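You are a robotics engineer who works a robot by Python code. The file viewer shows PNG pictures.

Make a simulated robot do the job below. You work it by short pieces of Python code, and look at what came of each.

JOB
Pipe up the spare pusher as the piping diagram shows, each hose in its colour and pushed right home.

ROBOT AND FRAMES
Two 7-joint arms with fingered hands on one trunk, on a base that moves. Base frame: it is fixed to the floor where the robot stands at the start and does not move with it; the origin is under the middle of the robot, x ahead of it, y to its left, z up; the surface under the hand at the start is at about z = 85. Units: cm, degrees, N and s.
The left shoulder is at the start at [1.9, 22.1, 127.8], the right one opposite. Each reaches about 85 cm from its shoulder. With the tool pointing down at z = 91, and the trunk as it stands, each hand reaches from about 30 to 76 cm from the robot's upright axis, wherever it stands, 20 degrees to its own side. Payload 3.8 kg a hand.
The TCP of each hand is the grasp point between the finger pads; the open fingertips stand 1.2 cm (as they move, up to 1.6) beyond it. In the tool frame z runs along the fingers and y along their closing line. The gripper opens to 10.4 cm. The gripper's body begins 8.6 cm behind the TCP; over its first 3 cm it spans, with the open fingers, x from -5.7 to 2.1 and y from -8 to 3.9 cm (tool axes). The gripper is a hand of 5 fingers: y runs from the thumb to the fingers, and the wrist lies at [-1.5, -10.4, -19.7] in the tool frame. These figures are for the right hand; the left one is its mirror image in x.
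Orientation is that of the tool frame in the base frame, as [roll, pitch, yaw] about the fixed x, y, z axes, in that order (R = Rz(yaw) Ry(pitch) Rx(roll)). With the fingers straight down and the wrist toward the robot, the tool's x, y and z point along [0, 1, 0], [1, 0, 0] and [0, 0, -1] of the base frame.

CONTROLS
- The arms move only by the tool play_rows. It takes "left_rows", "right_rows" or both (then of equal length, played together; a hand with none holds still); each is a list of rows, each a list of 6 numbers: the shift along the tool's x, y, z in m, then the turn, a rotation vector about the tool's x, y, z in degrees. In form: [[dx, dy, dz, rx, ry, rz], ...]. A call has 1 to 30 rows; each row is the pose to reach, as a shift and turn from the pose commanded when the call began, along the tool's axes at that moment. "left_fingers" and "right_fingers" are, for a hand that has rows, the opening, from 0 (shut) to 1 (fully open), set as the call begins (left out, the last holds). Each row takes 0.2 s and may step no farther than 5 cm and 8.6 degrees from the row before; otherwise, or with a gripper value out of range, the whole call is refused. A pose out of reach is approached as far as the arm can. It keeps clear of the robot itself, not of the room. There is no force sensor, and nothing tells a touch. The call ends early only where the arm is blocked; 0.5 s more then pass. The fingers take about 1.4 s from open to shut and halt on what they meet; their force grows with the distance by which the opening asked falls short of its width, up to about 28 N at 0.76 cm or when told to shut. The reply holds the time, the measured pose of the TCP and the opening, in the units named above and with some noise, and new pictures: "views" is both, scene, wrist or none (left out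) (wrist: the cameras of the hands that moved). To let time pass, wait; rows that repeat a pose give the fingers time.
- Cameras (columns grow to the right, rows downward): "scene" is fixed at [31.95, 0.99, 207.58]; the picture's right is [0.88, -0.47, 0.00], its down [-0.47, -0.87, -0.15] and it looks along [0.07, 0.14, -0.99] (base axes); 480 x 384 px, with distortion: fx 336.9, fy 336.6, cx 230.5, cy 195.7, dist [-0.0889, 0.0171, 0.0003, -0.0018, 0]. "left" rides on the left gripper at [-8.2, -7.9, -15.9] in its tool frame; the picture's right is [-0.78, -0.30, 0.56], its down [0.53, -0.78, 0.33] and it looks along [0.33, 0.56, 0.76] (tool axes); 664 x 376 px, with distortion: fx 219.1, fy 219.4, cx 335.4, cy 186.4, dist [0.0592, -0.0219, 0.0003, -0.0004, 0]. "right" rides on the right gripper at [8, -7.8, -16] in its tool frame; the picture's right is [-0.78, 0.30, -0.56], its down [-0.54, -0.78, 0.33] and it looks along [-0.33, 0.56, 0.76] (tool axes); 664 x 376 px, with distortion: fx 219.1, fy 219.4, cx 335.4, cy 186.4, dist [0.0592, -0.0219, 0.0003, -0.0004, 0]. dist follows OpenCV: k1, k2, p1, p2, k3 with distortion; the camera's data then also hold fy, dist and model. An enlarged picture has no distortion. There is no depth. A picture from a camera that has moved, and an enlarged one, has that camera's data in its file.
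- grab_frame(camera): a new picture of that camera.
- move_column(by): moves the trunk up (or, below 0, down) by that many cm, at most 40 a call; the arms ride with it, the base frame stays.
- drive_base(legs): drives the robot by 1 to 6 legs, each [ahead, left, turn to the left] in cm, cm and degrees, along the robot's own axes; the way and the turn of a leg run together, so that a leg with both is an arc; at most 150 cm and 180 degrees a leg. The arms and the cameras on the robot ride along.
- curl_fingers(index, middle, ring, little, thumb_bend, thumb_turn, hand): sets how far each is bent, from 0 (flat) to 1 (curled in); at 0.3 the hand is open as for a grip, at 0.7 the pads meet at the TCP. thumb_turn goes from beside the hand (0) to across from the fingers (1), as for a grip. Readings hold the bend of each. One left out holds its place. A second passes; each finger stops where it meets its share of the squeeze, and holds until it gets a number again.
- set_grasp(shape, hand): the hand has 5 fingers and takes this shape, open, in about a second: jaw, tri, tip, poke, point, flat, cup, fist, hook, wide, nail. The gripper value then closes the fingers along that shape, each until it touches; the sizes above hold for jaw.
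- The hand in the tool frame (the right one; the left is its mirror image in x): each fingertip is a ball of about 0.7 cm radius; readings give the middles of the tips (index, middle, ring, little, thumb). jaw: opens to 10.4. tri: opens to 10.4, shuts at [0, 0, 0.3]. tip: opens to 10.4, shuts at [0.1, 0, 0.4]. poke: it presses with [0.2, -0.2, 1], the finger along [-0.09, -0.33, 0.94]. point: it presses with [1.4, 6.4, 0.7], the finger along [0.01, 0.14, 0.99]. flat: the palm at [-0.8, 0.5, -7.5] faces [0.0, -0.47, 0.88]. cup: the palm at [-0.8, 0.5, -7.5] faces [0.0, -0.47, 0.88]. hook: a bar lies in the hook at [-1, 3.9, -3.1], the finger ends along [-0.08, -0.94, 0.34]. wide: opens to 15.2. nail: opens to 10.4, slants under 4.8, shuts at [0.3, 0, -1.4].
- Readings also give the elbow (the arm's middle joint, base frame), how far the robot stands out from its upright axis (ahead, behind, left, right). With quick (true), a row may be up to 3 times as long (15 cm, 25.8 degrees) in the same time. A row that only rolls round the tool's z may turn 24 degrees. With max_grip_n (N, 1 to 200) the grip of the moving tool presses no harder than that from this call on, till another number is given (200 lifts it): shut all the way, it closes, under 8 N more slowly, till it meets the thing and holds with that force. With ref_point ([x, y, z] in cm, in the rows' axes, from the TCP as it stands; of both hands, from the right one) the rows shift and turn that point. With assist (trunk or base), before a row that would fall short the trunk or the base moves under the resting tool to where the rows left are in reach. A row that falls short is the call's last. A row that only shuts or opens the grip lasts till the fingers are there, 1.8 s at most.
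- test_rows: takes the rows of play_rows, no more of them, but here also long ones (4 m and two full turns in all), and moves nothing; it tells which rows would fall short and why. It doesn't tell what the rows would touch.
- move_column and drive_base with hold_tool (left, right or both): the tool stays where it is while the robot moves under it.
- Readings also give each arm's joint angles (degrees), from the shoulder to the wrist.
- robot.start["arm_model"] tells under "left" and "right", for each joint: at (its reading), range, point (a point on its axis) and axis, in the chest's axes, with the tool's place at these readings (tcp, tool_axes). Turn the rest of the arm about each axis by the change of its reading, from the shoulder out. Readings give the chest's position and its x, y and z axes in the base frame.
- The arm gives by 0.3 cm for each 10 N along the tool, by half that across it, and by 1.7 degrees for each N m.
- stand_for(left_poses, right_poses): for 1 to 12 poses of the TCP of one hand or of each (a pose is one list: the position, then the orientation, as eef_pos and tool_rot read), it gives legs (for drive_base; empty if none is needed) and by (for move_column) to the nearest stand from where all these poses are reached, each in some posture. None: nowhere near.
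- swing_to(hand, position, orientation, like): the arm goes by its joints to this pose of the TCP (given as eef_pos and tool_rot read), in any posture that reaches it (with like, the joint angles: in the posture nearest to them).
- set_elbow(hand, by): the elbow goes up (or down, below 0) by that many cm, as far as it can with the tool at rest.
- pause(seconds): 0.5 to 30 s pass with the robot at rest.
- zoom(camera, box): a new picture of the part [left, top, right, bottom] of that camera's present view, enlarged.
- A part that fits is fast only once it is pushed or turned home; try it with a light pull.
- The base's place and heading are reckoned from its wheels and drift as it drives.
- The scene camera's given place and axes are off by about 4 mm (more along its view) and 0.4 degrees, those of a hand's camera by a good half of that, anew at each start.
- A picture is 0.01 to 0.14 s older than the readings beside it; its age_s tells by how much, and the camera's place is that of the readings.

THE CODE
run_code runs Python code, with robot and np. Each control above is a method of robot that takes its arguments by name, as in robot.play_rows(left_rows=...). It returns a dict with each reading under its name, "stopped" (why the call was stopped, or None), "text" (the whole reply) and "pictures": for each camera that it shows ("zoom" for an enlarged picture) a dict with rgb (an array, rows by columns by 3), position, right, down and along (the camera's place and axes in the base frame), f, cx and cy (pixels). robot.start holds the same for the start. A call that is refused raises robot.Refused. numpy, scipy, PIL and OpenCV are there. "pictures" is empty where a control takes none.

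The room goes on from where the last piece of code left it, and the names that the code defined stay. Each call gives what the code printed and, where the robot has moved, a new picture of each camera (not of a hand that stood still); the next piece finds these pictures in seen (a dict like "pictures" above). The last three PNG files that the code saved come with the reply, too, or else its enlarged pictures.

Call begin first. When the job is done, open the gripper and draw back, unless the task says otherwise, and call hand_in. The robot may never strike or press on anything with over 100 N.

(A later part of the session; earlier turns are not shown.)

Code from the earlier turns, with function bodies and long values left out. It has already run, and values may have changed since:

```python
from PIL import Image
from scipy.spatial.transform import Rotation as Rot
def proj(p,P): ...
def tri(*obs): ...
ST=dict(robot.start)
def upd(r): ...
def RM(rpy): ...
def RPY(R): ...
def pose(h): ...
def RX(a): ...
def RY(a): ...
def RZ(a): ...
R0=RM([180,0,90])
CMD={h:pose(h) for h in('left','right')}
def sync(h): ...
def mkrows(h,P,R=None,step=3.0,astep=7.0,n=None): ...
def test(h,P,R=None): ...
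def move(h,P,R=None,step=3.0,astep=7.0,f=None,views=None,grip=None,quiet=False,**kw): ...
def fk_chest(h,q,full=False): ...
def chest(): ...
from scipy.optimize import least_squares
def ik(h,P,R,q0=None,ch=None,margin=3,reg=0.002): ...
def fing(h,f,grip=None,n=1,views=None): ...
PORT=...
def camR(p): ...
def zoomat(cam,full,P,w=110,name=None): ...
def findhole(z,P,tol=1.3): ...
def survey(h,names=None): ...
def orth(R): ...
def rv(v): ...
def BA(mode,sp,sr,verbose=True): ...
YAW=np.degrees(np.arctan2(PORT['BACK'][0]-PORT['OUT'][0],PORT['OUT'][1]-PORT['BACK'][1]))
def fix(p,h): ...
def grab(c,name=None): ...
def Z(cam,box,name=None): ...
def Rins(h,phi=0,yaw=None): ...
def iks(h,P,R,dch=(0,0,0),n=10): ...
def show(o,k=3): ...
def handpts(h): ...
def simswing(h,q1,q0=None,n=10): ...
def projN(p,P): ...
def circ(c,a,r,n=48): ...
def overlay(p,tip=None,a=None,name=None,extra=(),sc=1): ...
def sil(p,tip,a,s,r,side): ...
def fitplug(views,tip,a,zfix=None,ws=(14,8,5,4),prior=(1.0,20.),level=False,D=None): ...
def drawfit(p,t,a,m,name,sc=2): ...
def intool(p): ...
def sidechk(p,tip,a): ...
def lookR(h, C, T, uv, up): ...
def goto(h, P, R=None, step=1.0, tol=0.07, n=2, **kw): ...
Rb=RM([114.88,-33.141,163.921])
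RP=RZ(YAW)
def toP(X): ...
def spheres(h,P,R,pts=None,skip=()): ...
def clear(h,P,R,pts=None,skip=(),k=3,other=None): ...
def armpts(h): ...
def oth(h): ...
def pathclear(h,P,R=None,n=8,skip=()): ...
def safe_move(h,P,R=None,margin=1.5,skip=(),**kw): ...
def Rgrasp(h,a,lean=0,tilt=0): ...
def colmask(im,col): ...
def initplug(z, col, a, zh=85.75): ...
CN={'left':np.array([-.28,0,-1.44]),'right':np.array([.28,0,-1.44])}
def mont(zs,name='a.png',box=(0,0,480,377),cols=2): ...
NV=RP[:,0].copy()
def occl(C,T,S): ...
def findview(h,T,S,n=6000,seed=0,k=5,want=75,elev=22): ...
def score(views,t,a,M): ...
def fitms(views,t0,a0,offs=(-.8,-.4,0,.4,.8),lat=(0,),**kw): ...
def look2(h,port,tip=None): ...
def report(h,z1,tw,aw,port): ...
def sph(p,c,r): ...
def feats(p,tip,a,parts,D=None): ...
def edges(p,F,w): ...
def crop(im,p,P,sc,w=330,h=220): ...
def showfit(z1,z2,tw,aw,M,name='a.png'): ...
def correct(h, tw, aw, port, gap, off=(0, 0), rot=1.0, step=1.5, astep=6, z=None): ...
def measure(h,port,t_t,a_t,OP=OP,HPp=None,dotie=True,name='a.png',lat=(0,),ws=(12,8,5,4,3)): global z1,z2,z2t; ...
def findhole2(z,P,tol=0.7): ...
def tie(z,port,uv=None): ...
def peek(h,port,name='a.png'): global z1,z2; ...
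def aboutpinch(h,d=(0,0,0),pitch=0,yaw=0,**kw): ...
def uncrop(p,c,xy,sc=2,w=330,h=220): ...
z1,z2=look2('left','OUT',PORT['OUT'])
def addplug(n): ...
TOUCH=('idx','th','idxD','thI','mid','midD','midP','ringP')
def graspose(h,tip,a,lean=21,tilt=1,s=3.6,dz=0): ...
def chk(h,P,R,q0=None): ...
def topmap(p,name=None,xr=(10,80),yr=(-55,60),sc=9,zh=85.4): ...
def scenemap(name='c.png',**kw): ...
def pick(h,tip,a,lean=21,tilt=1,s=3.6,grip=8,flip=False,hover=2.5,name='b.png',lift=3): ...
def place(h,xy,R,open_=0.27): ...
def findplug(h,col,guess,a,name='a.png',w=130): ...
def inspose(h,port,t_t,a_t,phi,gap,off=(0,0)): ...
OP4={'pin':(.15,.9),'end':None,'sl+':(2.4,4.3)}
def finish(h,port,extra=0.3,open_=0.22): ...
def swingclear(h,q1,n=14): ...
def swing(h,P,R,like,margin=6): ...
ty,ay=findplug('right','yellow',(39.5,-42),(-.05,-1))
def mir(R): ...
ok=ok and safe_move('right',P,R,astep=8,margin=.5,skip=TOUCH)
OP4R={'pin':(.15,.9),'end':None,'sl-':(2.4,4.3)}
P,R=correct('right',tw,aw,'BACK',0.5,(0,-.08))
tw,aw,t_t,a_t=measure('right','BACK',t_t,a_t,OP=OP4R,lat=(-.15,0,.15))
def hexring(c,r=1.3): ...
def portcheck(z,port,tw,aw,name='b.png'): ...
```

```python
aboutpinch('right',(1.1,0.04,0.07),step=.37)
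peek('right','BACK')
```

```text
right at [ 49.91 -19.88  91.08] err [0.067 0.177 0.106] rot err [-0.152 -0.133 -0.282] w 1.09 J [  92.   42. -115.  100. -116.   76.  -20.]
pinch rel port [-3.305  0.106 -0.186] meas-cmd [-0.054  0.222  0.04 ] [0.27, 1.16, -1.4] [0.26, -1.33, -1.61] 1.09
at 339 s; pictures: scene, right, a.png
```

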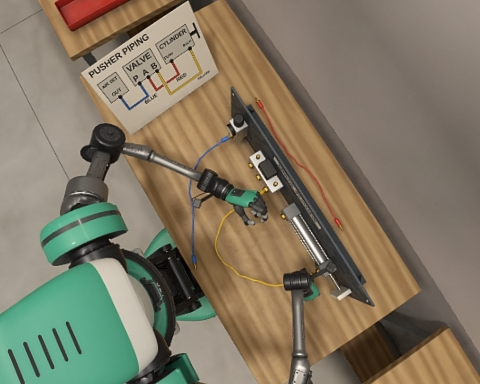

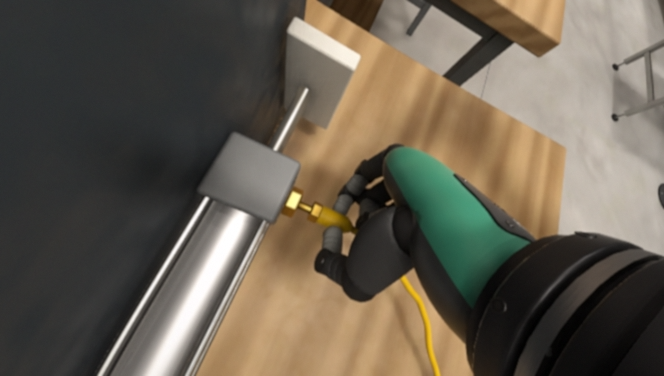

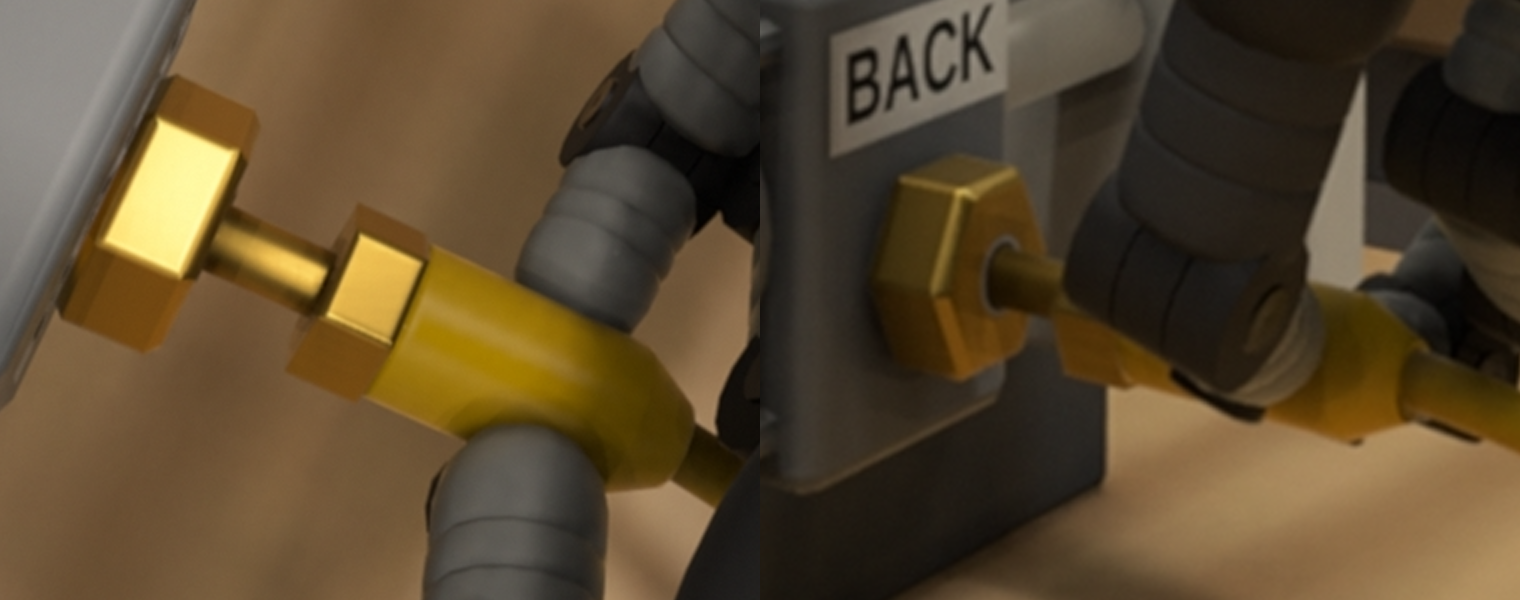

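```python
fing('right',0.0,grip=200,n=1)
aboutpinch('right',(0.4,-.03,0.25),step=.3)
aboutpinch('right',(1.1,0,0.1),step=.22)
peek('right','BACK')
```

```text
right w 0.85 bend [0.74, 1.0, 1.0, 1.0, 0.5, 1.0] tips [[0.43, 1.1, -1.48], [-0.85, -0.18, -5.82], [-2.45, -0.43, -6.6], [-3.76, -0.46, -6.99], [0.26, -1.33, -1.61]]
right at [ 50.32 -20.04  91.14] err [ 0.076  0.023 -0.084] rot err [-0.148 -0.033 -0.282] w 0.82 J [  92.   42. -115.   99. -115.   76.  -21.]
right at [ 50.68 -20.02  91.2 ] err [-0.662 -0.025 -0.124] rot err [-0.138  0.267 -0.482] w 0.82 J [  92.   41. -115.   97. -114.   76.  -22.]
pinch rel port [-2.516  0.009 -0.008] meas-cmd [-0.769  0.153 -0.133] [0.26, 1.14, -1.49] [0.14, -1.21, -1.56] 0.82
at 342 s; pictures: scene, right, a.png
```

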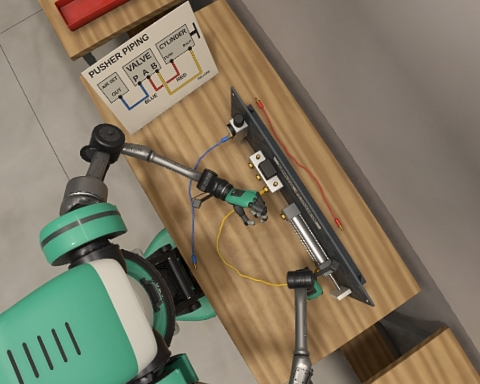

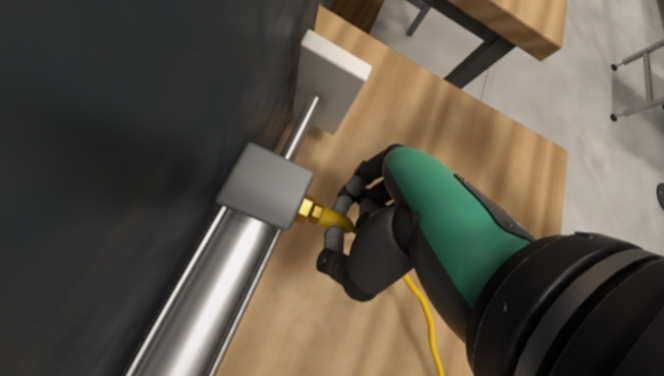

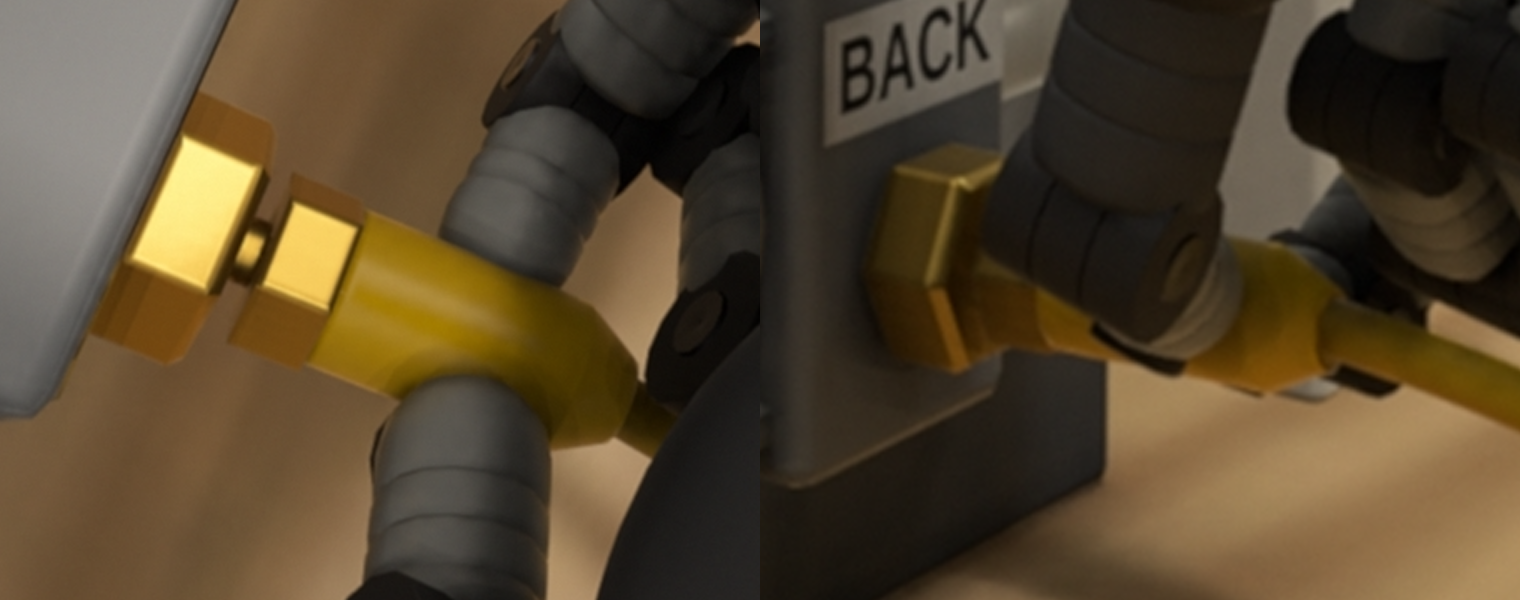

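```python
aboutpinch('right',(0.5,0,0.0),step=.17)
peek('right','BACK')
```

```text
right at [ 51.01 -19.96  91.07] err [-0.831  0.004 -0.254] rot err [-0.138  0.267 -0.382] w 0.81 J [  91.   40. -115.   96. -114.   76.  -22.]
pinch rel port [-2.117 -0.197  0.   ] meas-cmd [-0.873 -0.053 -0.125] [0.26, 1.14, -1.49] [0.14, -1.21, -1.56] 0.81
at 343 s; pictures: scene, a.png
```

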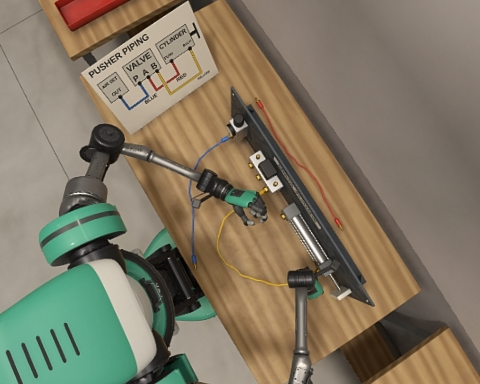

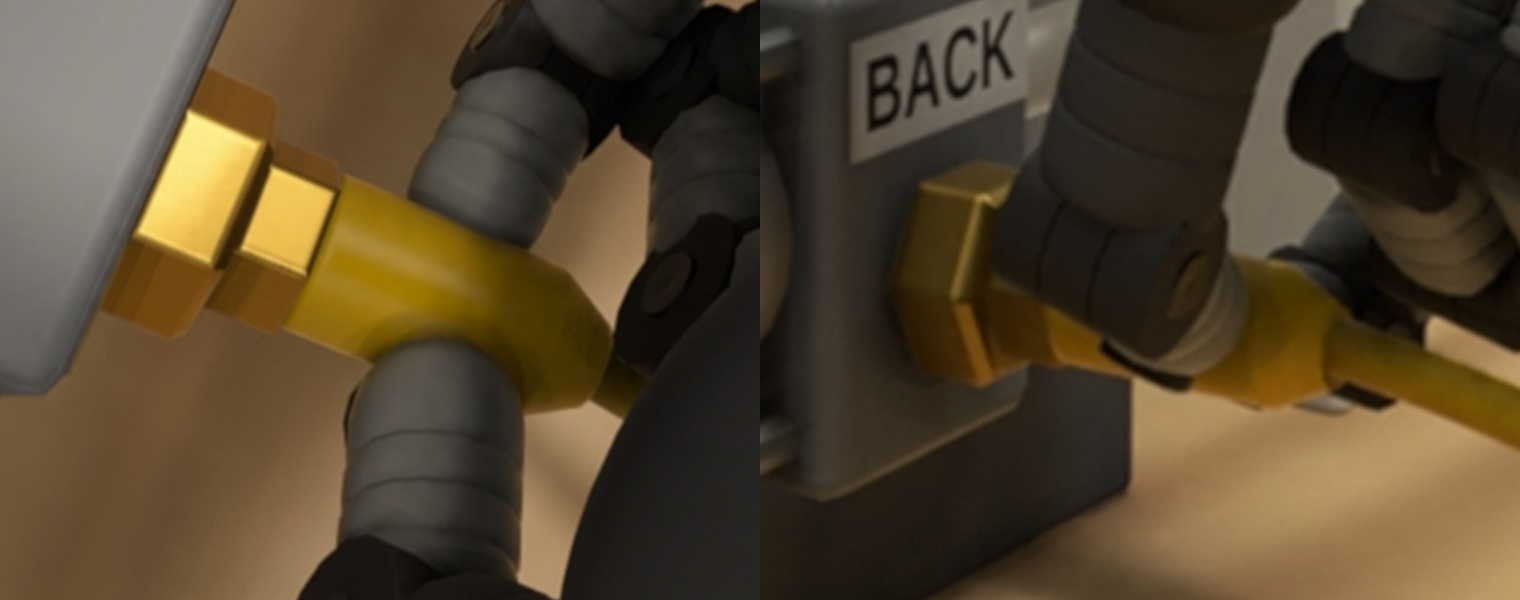

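```python
finish('right','BACK',extra=0.2)
aboutpinch('right',(-.6,.8,2.6),step=1)
aboutpinch('right',(-1.0,0,2),step=1.5)
addplug('BACK');peek('right','BACK')
```

```text
right at [ 51.1  -20.05  91.09] err [-0.94  -0.099 -0.234] rot err [-0.138  0.267 -0.482] w 0.82 J [  91.   40. -115.   95. -114.   76.  -23.]
pinch rel port [-1.877  0.004 -0.025] meas-cmd [-0.831  0.147 -0.15 ] [0.26, 1.14, -1.49] [0.0, -1.22, -1.53] 0.82
right at [ 51.01 -20.    91.14] err [ 0.412  0.041 -0.067] rot err [-0.051 -0.037 -0.159] w 0.81 J [  92.   41. -115.   97. -115.   76.  -22.]
pinch rel port [-2.326 -0.001  0.007] meas-cmd [0.169 0.145 0.   ] [0.36, 1.17, -1.33] [0.3, -1.28, -1.56] 0.81
right w 2.29 bend [0.72, 0.93, 0.96, 0.97, 0.5, 1.0] tips [[0.25, 1.95, -1.37], [-0.85, -0.34, -4.83], [-2.55, -0.59, -5.76], [-3.59, -0.77, -6.19], [0.26, -1.88, -1.51]]
right at [ 50.3  -19.02  94.06] err [0.05  0.241 0.253] rot err [-0.148 -0.033 -0.282] w 2.27 J [  94.   42. -113.  101. -113.   80.  -21.]
right at [ 49.18 -19.34  95.85] err [-0.071 -0.017  0.043] rot err [-0.051 -0.037 -0.159] w 2.27 J [  98.   44. -114.  105. -111.   81.  -21.]
pinch rel port [-3.784  0.739  4.574] meas-cmd [ 0.012  0.084 -0.032] [0.26, 1.84, -1.47] [0.26, -1.88, -1.51] 2.27
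at 351 s; pictures: scene, right, c.png, b.png, a.png
```

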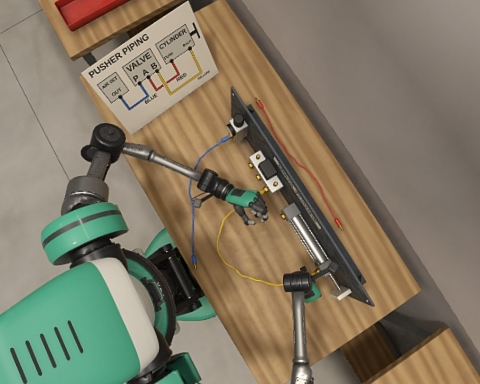

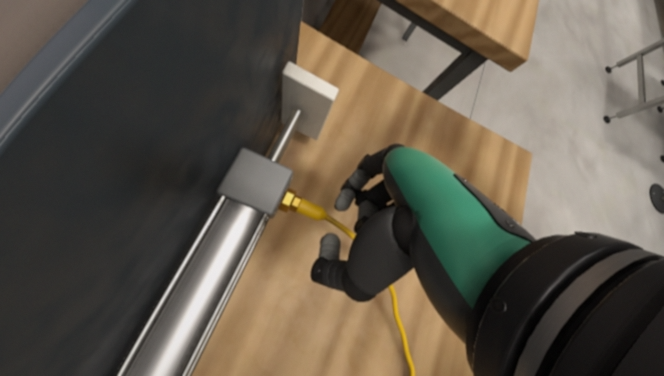

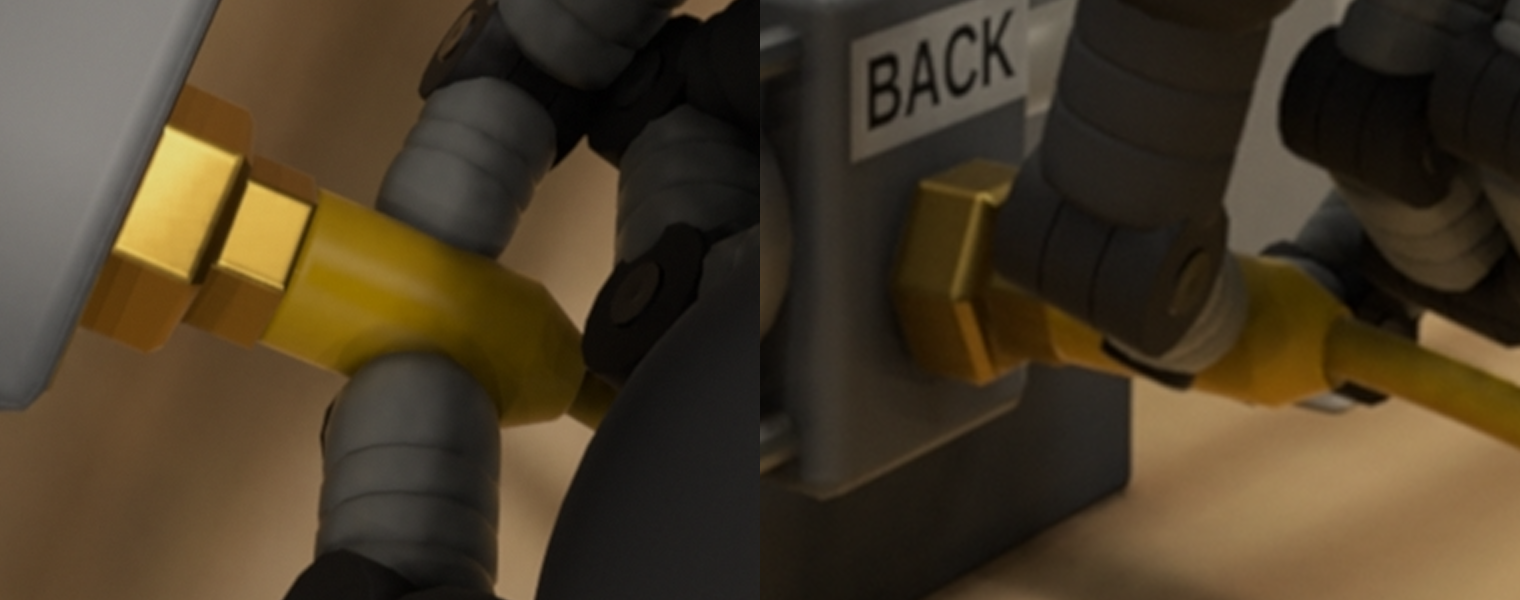

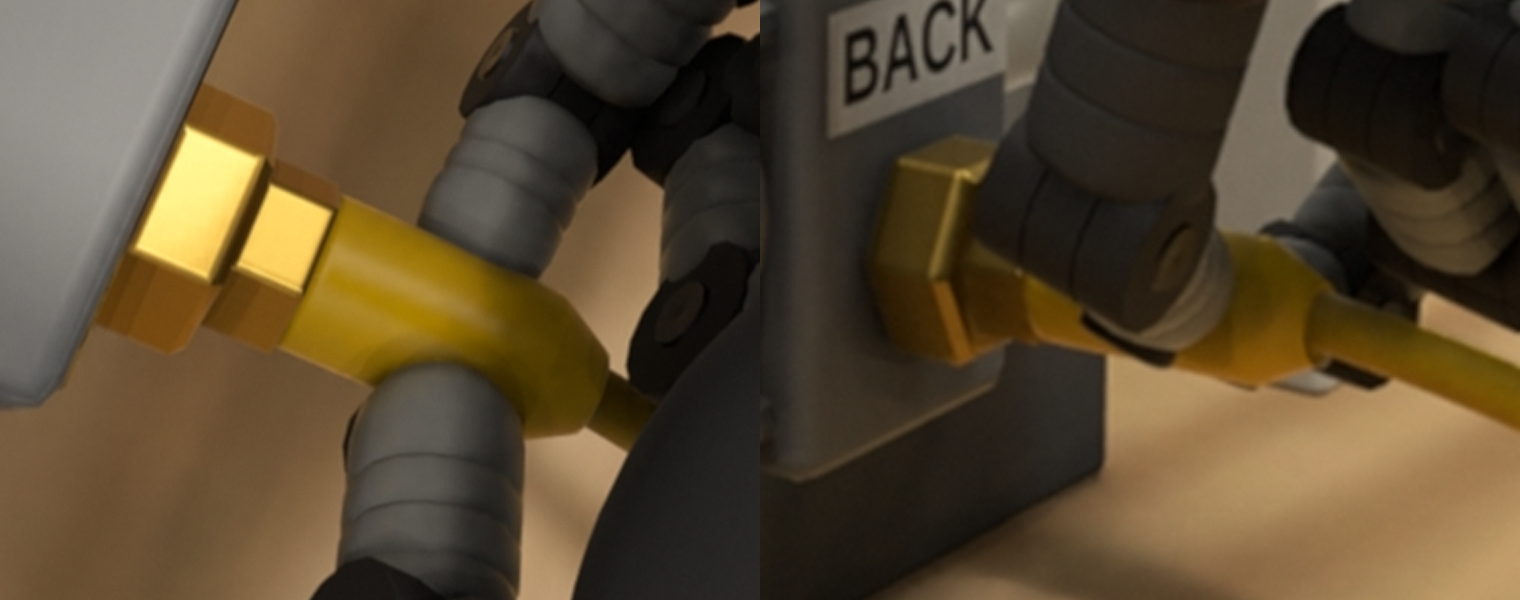

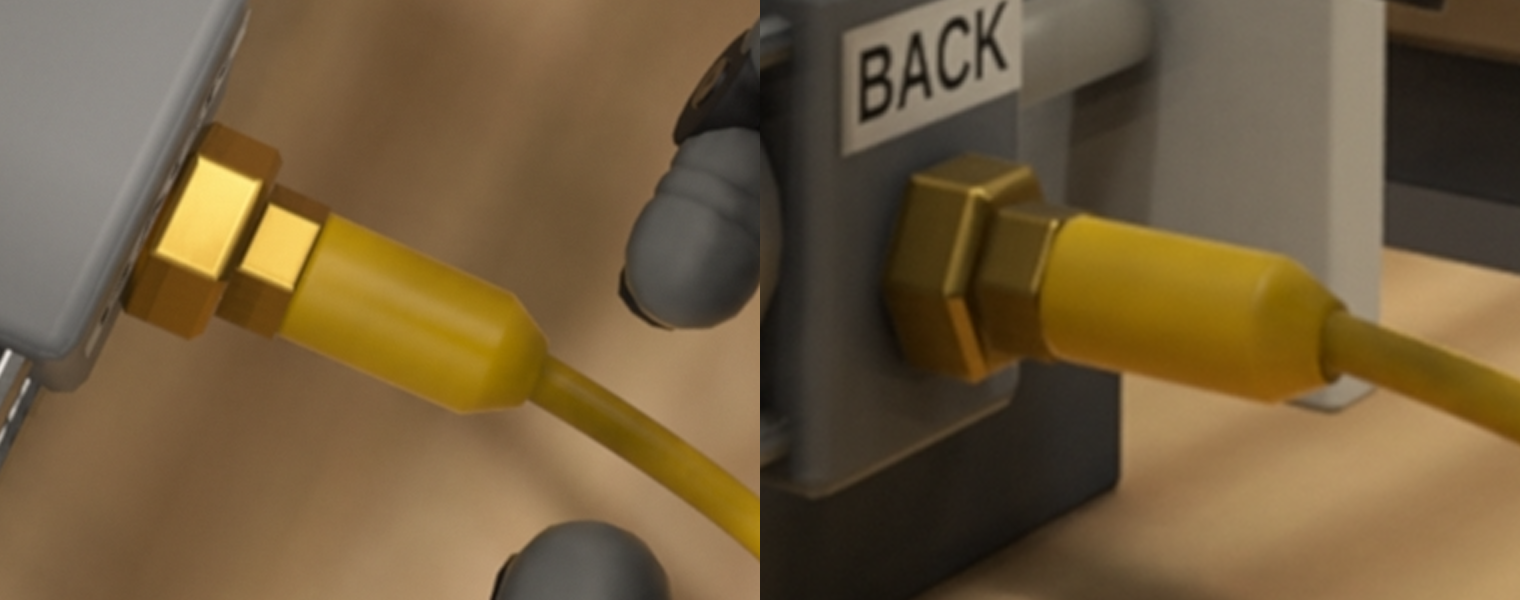

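```python
safe_move('right',[42,-22,104],Rgrasp('right',[1,0,0],10,-15))
safe_move('left',[42,16,106],mir(RZ(35)@RY(-20)@R0))
scenemap('a.png')
tb=np.array([17.6,1,85.75]);ab=np.array([-.34,-.94,0]);c,Rc=chest()
for d in([-10,-6],[-13,-6],[-13,-12],[-16,-8]):
    ch=(c+np.r_[d,0],Rc);print(d)
    for nm,h,(P,R),q0 in(('pick','left',graspose('left',tb,ab,22),[70,70,-110,125,-150,40,-110]),('ins','left',(PORT['P']-2*NV-Rgrasp('left',NV,12,-18)@CN['left'],Rgrasp('left',NV,12,-18)),[90,43,-113,100,-116,85,-17]),('obs','right',([43.4,-1,101],Rb),[79,58,-123,92,-132,-59,-124])):
        q,e,pts=ik(h,P,R,q0,ch);print('  ',nm,q.round(),round(e,2),'wrist',(pts[5]-np.r_[d,0]).round(),'elbow',(pts[3]-np.r_[d,0]).round())
P,R=graspose('left',tb,ab,22);P2,R2=PORT['P']-2*NV-Rgrasp('left',NV,12,-18)@CN['left'],Rgrasp('left',NV,12,-18)
print(robot.stand_for(left_poses=[list(map(float,np.r_[P,RPY(R)])),list(map(float,np.r_[P2,RPY(R2)]))])['text'])
```

```text
right at [ 42.   -21.97 103.84] err [ 0.    0.03 -0.16] rot err [-0.112  0.161 -0.107] w 2.27 J [ 108.   55. -111.  122. -103.   96.  -20.]
left at [ 42.08  15.94 106.1 ] err [ 0.08 -0.06  0.1 ] rot err [0.057 0.082 0.1  ] w 2.73 J [  78.   85.  -89.  137. -131.   31. -142.]
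[-10, -6]
   pick [   8.   67.  -57.  129. -161.   32. -119.] 0.01 wrist [ 22.  22. 102.] elbow [  5.  48. 114.]
   ins [  87.   39. -109.   73. -109.   74.  -39.] 0.0 wrist [ 53.  24. 112.] elbow [ 26.  38. 124.]
   obs [  75.   29. -114.   71. -123.  -49. -124.] 0.0 wrist [ 48. -17.  99.] elbow [ 27. -34. 118.]
[-13, -6]
   pick [  35.   67.  -80.  125. -161.   29. -109.] 0.01 wrist [ 25.  22. 102.] elbow [ 10.  48. 116.]
   ins [  86.   34. -107.   62. -108.   73.  -45.] 0.0 wrist [ 56.  24. 112.] elbow [ 28.  36. 124.]
   obs [  75.   24. -115.   60. -124.  -52. -118.] 0.0 wrist [ 51. -17.  99.] elbow [ 28. -31. 118.]
[-13, -12]
   pick [  54.   77. -101.  124. -161.   18. -106.] 0.0 wrist [ 25.  28. 102.] elbow [  9.  50. 121.]
   ins [  86.   39. -107.   60. -107.   70.  -51.] 0.0 wrist [ 56.  30. 112.] elbow [ 26.  38. 124.]
   obs [  73.   16. -112.   56. -122.  -48. -120.] 0.0 wrist [ 51. -11.  99.] elbow [ 29. -28. 117.]
[-16, -8]
   pick [  60.   67. -105.  120. -160.   23. -101.] 0.0 wrist [ 28.  24. 102.] elbow [ 13.  48. 119.]
   ins [  84.   28. -105.   47. -106.   71.  -54.] 0.0 wrist [ 59.  26. 112.] elbow [ 29.  33. 123.]
   obs [  74.   15. -115.   46. -125.  -55. -111.] 0.0 wrist [ 54. -15.  99.] elbow [ 29. -27. 117.]
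legs: []
by: 0.0
at 355 s; pictures: scene, right, left, a.png
```

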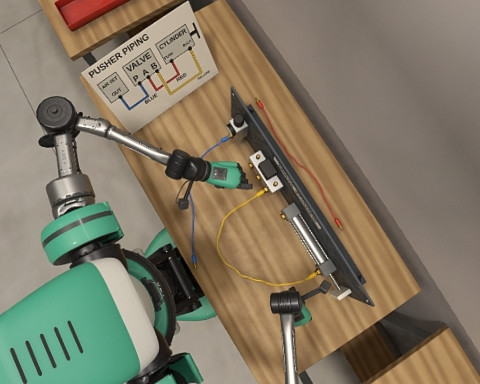

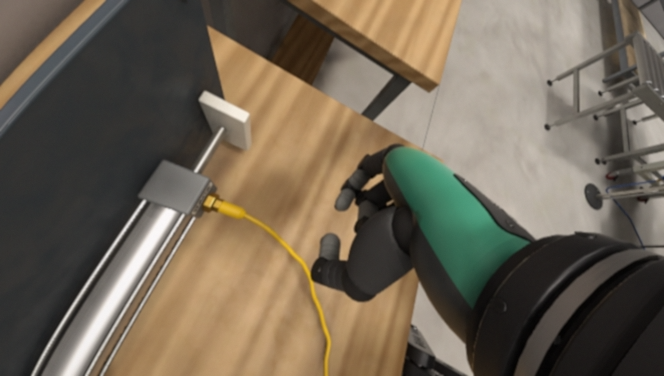

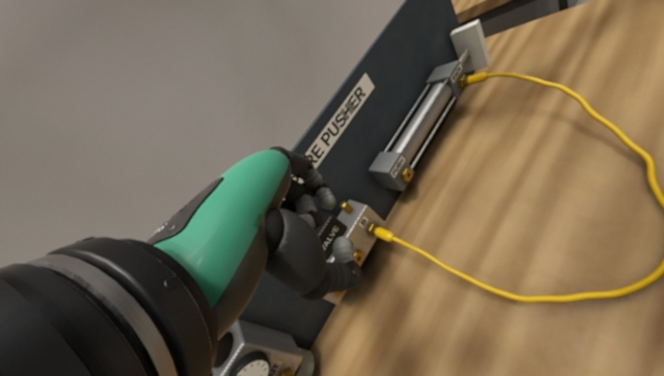

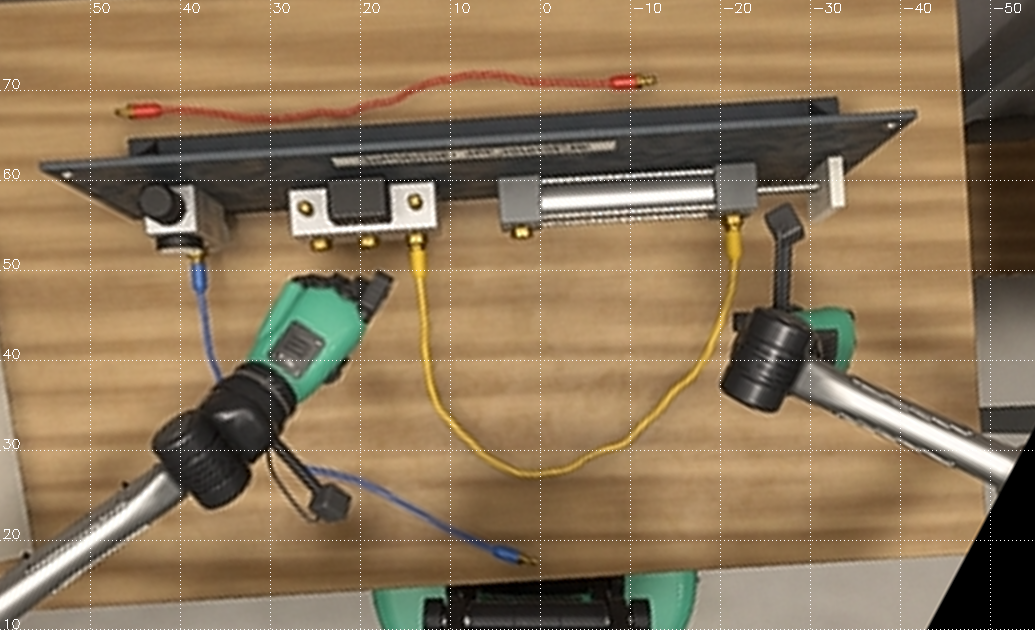

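```python
def drive(legs):
    r=upd(robot.drive_base(legs=legs));print(ST['robot x, y, heading'],ST['chest position'],ST['stands out'])
    for h in('left','right'): sync(h)
    return r
drive([[-12,-4,0]])
def relocate(hs,ports=('P','A','PUSH'),obs=None):
    obs=[] if obs is None else obs
    for h in hs:
        f=grab(h)
        for n in ports:
            z=zoomat(h,f,PORT[n])
            if z is None: continue
            b=findhole(z,PORT[n],tol=2.0)
            if b is None: continue
            obs.append((n,{k:v for k,v in z.items() if k!='rgb'},b[0]));print(h,n,(b[0]-proj(z,PORT[n])).round(1))
    return obs
RO=relocate(('left','right'))
```

```text
[-11.35, -3.85, -0.4] [-13.58, -4.07, 127.29] [45.9, 36.9, 57.5, 51.7]
left PUSH [-3.5  0.1]
at 356 s; pictures: scene, right, left, 795_zoom.png, 796_zoom.png, 798_zoom.png
```

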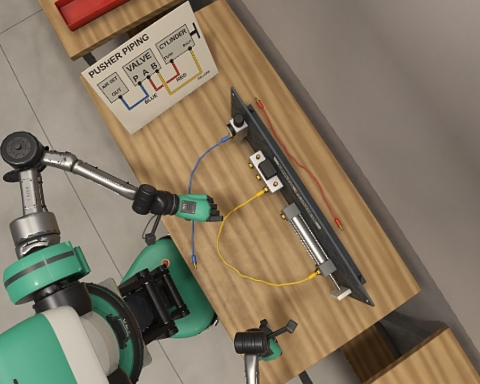

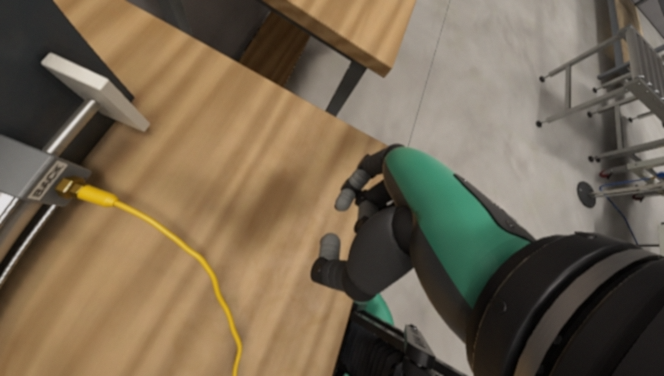

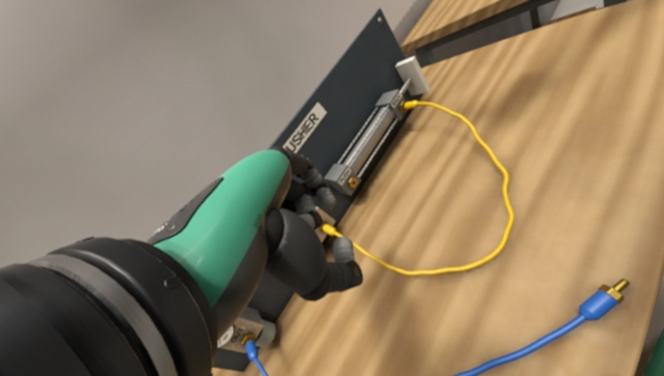

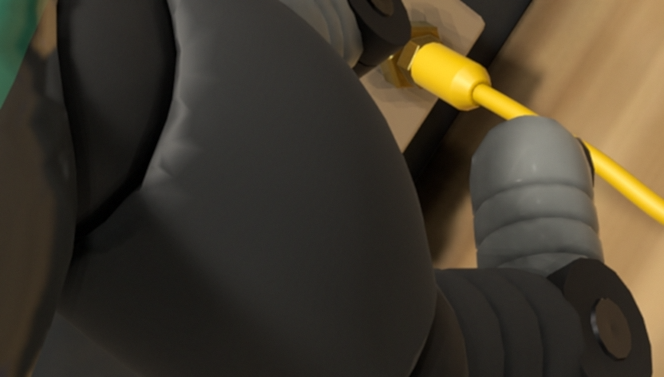

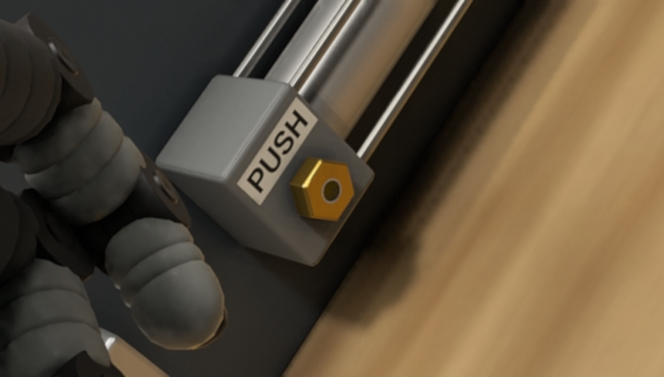

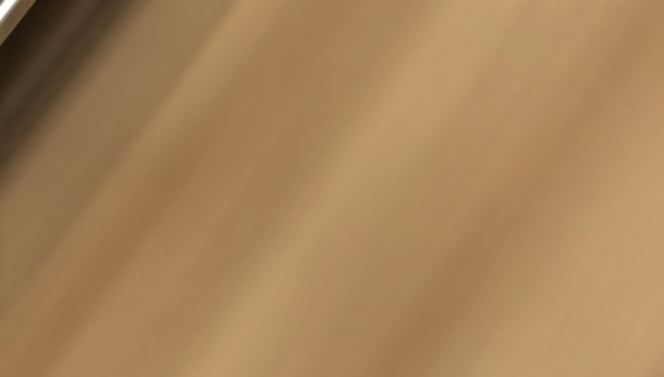

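```python
if safe_move('left',[40,28,104],RY(-20)@R0): relocate(['left'],obs=RO)
if safe_move('left',[38,22,100],RZ(-15)@RY(-10)@R0): relocate(['left'],obs=RO)
safe_move('right',[36,-18,105],RZ(-20)@R0)
if safe_move('right',[41,-8,105],RZ(35)@RY(-20)@R0): relocate(['right'],obs=RO)
P,R=graspose('left',tb,ab,22,s=3.8,dz=3.5)
safe_move('left',[27,12,96],R)
safe_move('left',P+RZ(-90)@ab*1.0,R,skip=TOUCH)
if safe_move('right',[43.4,-2,101],Rb): relocate(['right'],obs=RO)
def refit(obs):
    global RP,NV,YAW
    c0=PORT['A'].copy()
    def T(x,P): return RZ(x[3])@(P-c0)+c0+x[:3]
    s=least_squares(lambda x:np.r_[np.concatenate([(proj(z,T(x,PORT[n]))-uv)/3 for n,z,uv in obs]),x[2]/.1,x[3]/.4,x[:2]/1.],np.zeros(4),loss='soft_l1',diff_step=None,x_scale=1,jac='3-point')
    print('shift',s.x,'res',np.abs(s.fun[:-4]*3).mean().round(1))
    for n in PORT: PORT[n]=T(s.x,PORT[n])
    YAW+=s.x[3];RP=RZ(YAW);NV=RP[:,0].copy()
refit(RO)
tb,ab=findplug('left','blue',tb-3*ab,ab)
```

```text
left at [ 40.16  28.28 103.91] err [ 0.16  0.28 -0.09] rot err [-0.1  0.1 -0. ] w 2.73 J [  73.   84.  -85.  121. -149.   41. -115.]
left P [-5.5 -2.1]
left A [-6.9 -0.6]
left PUSH [-14.3   4.5]
left at [38.29 22.13 99.95] err [ 0.29  0.13 -0.05] rot err [-0.026 -0.097 -0.1  ] w 2.73 J [  73.   78.  -87.  118. -131.   39. -137.]
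left A [-11.1   2.5]
left PUSH [-12.8   5. ]
right at [ 36.52 -17.96 104.89] err [ 0.52  0.04 -0.11] rot err [0.034 0.094 0.   ] w 2.27 J [ 111.   44. -115.  118. -121.   77.  -80.]
right at [ 41.6   -8.03 104.9 ] err [ 0.6  -0.03 -0.1 ] rot err [-0.197  0.106  0.2  ] w 2.27 J [ 105.   45. -118.  111. -146.   28. -109.]
right P [2.9 0.7]
right A [2.6 0.2]
right PUSH [ 1.4 -1.4]
left at [27.71 12.2  95.96] err [ 0.71  0.2  -0.04] rot err [-0.104  0.017 -0.003] w 2.73 J [  66.   78.  -90.  125. -115.   30. -139.]
left at [18.08  4.62 88.11] err [ 0.2  -0.02  0.28] rot err [-0.262 -0.121 -0.128] w 2.73 J [  40.   70.  -86.  133. -165.   34. -103.]
right at [ 43.85  -2.07 100.93] err [ 0.45 -0.07 -0.07] rot err [-0.136 -0.108  0.144] w 2.27 J [  66.   31.  -99.   63. -142.  -49. -112.]
right P [-0.6 -2.3]
right A [-1.3 -2.2]
shift [ 0.143  0.122 -0.029  0.062] res 1.8
plug tip [16.967  0.21  85.75 ] a [-0.309 -0.951  0.   ] heading -108 score 40
at 370 s; pictures: scene, right, left, a.png
```

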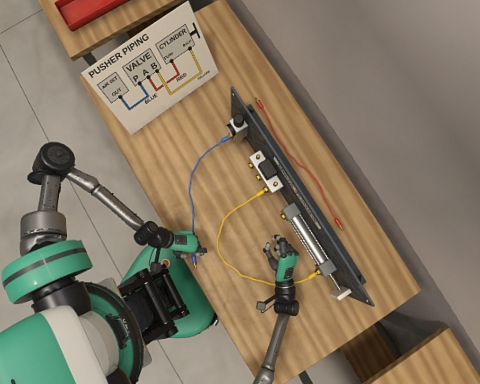

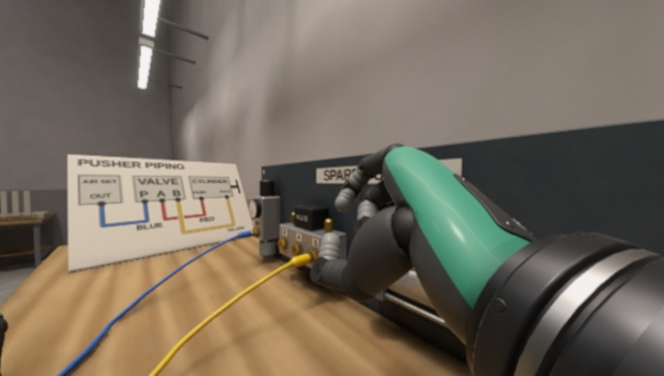

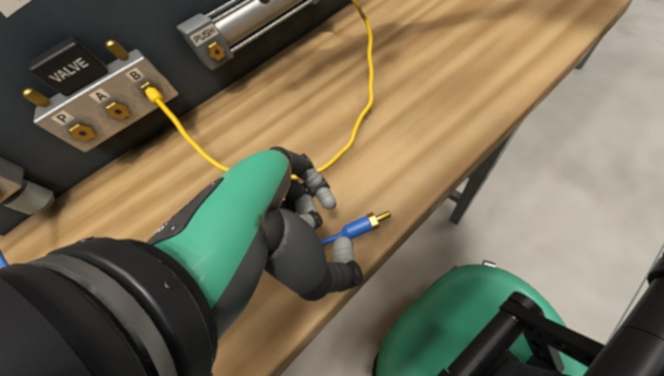

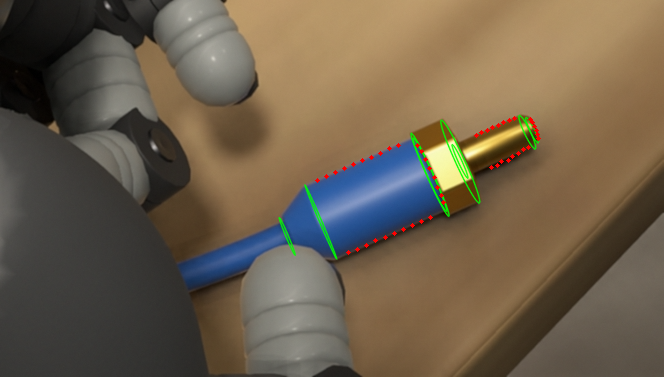

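```python
CMD['left']=(CMD['left'][0]+[.3,.1,0],CMD['left'][1]);CMD['right']=(CMD['right'][0]+[.5,0,-.1],CMD['right'][1])
t_t,a_t=pick('left',tb,ab,lean=23,s=3.8,grip=18)
R=RZ(55)@CMD['left'][1]
ok=safe_move('left',[27,15,90.5],R,astep=8.3,margin=.5,skip=TOUCH)
P,R=inspose('left','P',t_t,a_t,18,2.5)
ok=ok and safe_move('left',P,R,astep=8.3,margin=.5,skip=TOUCH)
if ok: tw,aw,t_t,a_t=measure('left','P',t_t,a_t,OP=OP4,lat=(-.6,-.3,0,.3,.6),ws=(20,12,8,5,4,3))
```

```text
left at [18.1   3.56 85.14] err [ 0.03   0.034 -0.025] cmd off [ 0.09   0.163 -0.112]
left at [17.99  3.55 84.32] err [-0.17  -0.139  0.096] rot err [-0.008 -0.011 -0.187] w 2.78 J [  11.   61.  -59.  127. -164.   36. -116.]
left w 1.1 bend [0.74, 0.95, 0.97, 0.98, 0.5, 1.0] tips [[-0.47, 1.04, -1.37], [0.74, -0.43, -4.99], [2.49, -0.7, -5.81], [3.57, -0.75, -6.38], [-0.3, -1.35, -1.64]]
left at [18.1   3.63 87.11] err [-0.06  -0.059 -0.114] rot err [ 0.182 -0.074 -0.187] w 1.0 J [  12.   64.  -58.  132. -162.   39. -116.]
[-0.32, 1.17, -1.29] [-0.39, -1.4, -1.67] 1.0
SKIP [27, 15, 90.5] left hand would fall short: row 3, 4, 5, 6, 7 (row 3: joint 5 at its end (1 is at the shoulder); short by 0.9 cm and 4.0 degrees; another posture of the arm reaches the last pose; with assist the robot looks for a place from which the rows are in reach)
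left fingertips at the last pose, as now bent (base frame): [[27.7, 15.8, 91
at 378 s; pictures: scene, left, b.png
```

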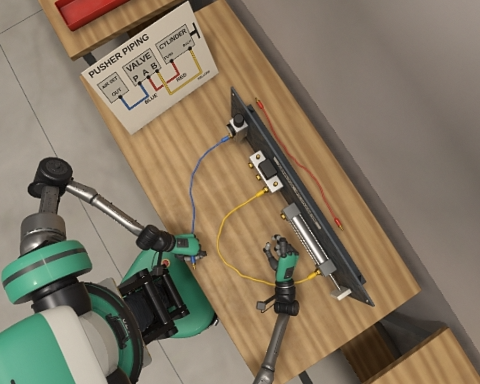

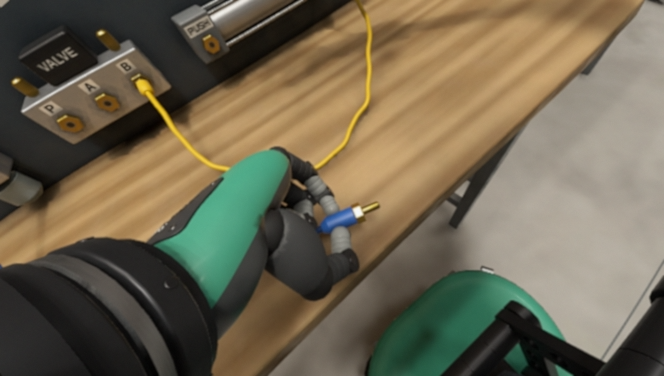

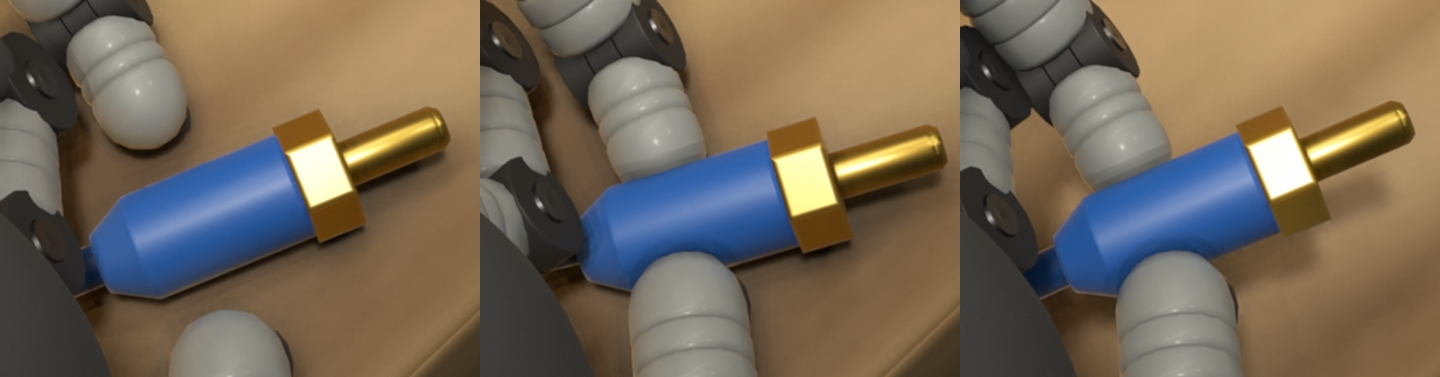

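```python
def rowsvia(h,wps,step=3.5,astep=8.3):
    p0,Rc=CMD[h];p,R=p0,Rc;rows=[]
    for P,Rn in wps:
        P=np.array(P,float);w=Rot.from_matrix(R.T@Rn).as_rotvec(degrees=True);n=max(1,int(np.ceil(max(np.linalg.norm(P-p)/step,np.linalg.norm(w)/astep))))
        for i in range(1,n+1):
            Pi=p+(P-p)*i/n;Ri=R@rv(w*i/n);rows.append(list(map(float,np.r_[Rc.T@(Pi-p0)/100,Rot.from_matrix(Rc.T@Ri).as_rotvec(degrees=True)])))
        p,R=P,Rn
    return rows
def playvia(h,wps,**kw):
    rows=rowsvia(h,wps,**kw);r=upd(robot.play_rows(**{h+'_rows':rows}))
    if r.get('stopped'): print(r['text']);sync(h)
    else: CMD[h]=(np.array(wps[-1][0],float),wps[-1][1])
    print(h,pose(h)[0]-wps[-1][0],np.round(ST[h+'_joint angles']))
Rc_=CMD['left'][1];cands={}
for nm,wp in dict(a=[([26,10,91],RZ(10)@Rc_)],b=[([27,10,92],Rc_)],c=[([28,12,91],RZ(20)@RY(10)@Rc_)],d=[]).items():
    rows=rowsvia('left',wp+[(P,R)]);cands[nm]=wp+[(P,R)];print(nm,len(rows),robot.test_rows(left_rows=rows)['text'][:160])
```

```text
a 17 every row is in reach
left fingertips at the last pose, as now bent (base frame): [[44.2, 23.5, 91.8], [41.4, 23.2, 95.9], [39.6, 22.8, 95.9], [38.3, 22.7, 95.9
b 18 every row is in reach
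left fingertips at the last pose, as now bent (base frame): [[44.2, 23.5, 91.8], [41.4, 23.2, 95.9], [39.6, 22.8, 95.9], [38.3, 22.7, 95.9
c 16 every row is in reach
left fingertips at the last pose, as now bent (base frame): [[44.2, 23.5, 91.8], [41.4, 23.2, 95.9], [39.6, 22.8, 95.9], [38.3, 22.7, 95.9
d 14 left hand would fall short: row 4, 5, 6, 7, 8 (row 4: joint 5 at its end (1 is at the shoulder); short by 0.4 cm and 1.0 degrees; another posture of the arm rea
at 378 s; pictures: scene
```

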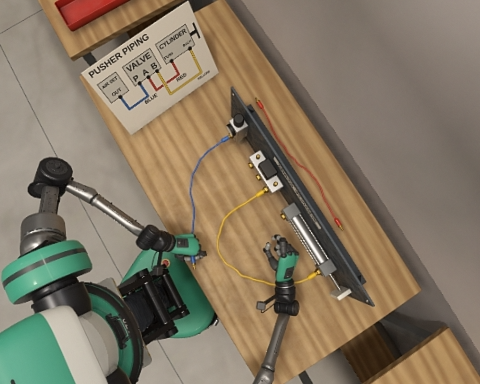

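```python
playvia('left',cands['a'])
tw,aw,t_t,a_t=measure('left','P',t_t,a_t,OP=OP4,lat=(-.6,-.3,0,.3,.6),ws=(20,12,8,5,4,3))
```

```text
left [ 0.117 -0.192 -0.168] [  43.   38.  -50.   89. -154.   92.  -40.]
tie P [-3.417 -1.417] 0.27512056
fit tip [48.255 22.614 92.51 ] a [0.993 0.095 0.07 ] score 42 of 72
rel port (u,v,z) [-2.268 -0.061  0.087] yaw 1.8 pitch 4.0 | in tool tip [-3.937 -0.118 -0.223] a [-0.948  0.008  0.318] lean 18.6 pinch off [-0.005 -0.15  -0.01 ] s 3.85
[-0.33, 1.1, -1.41] [-0.3, -1.41, -1.59] 1.02
at 382 s; pictures: scene, left, a.png
```

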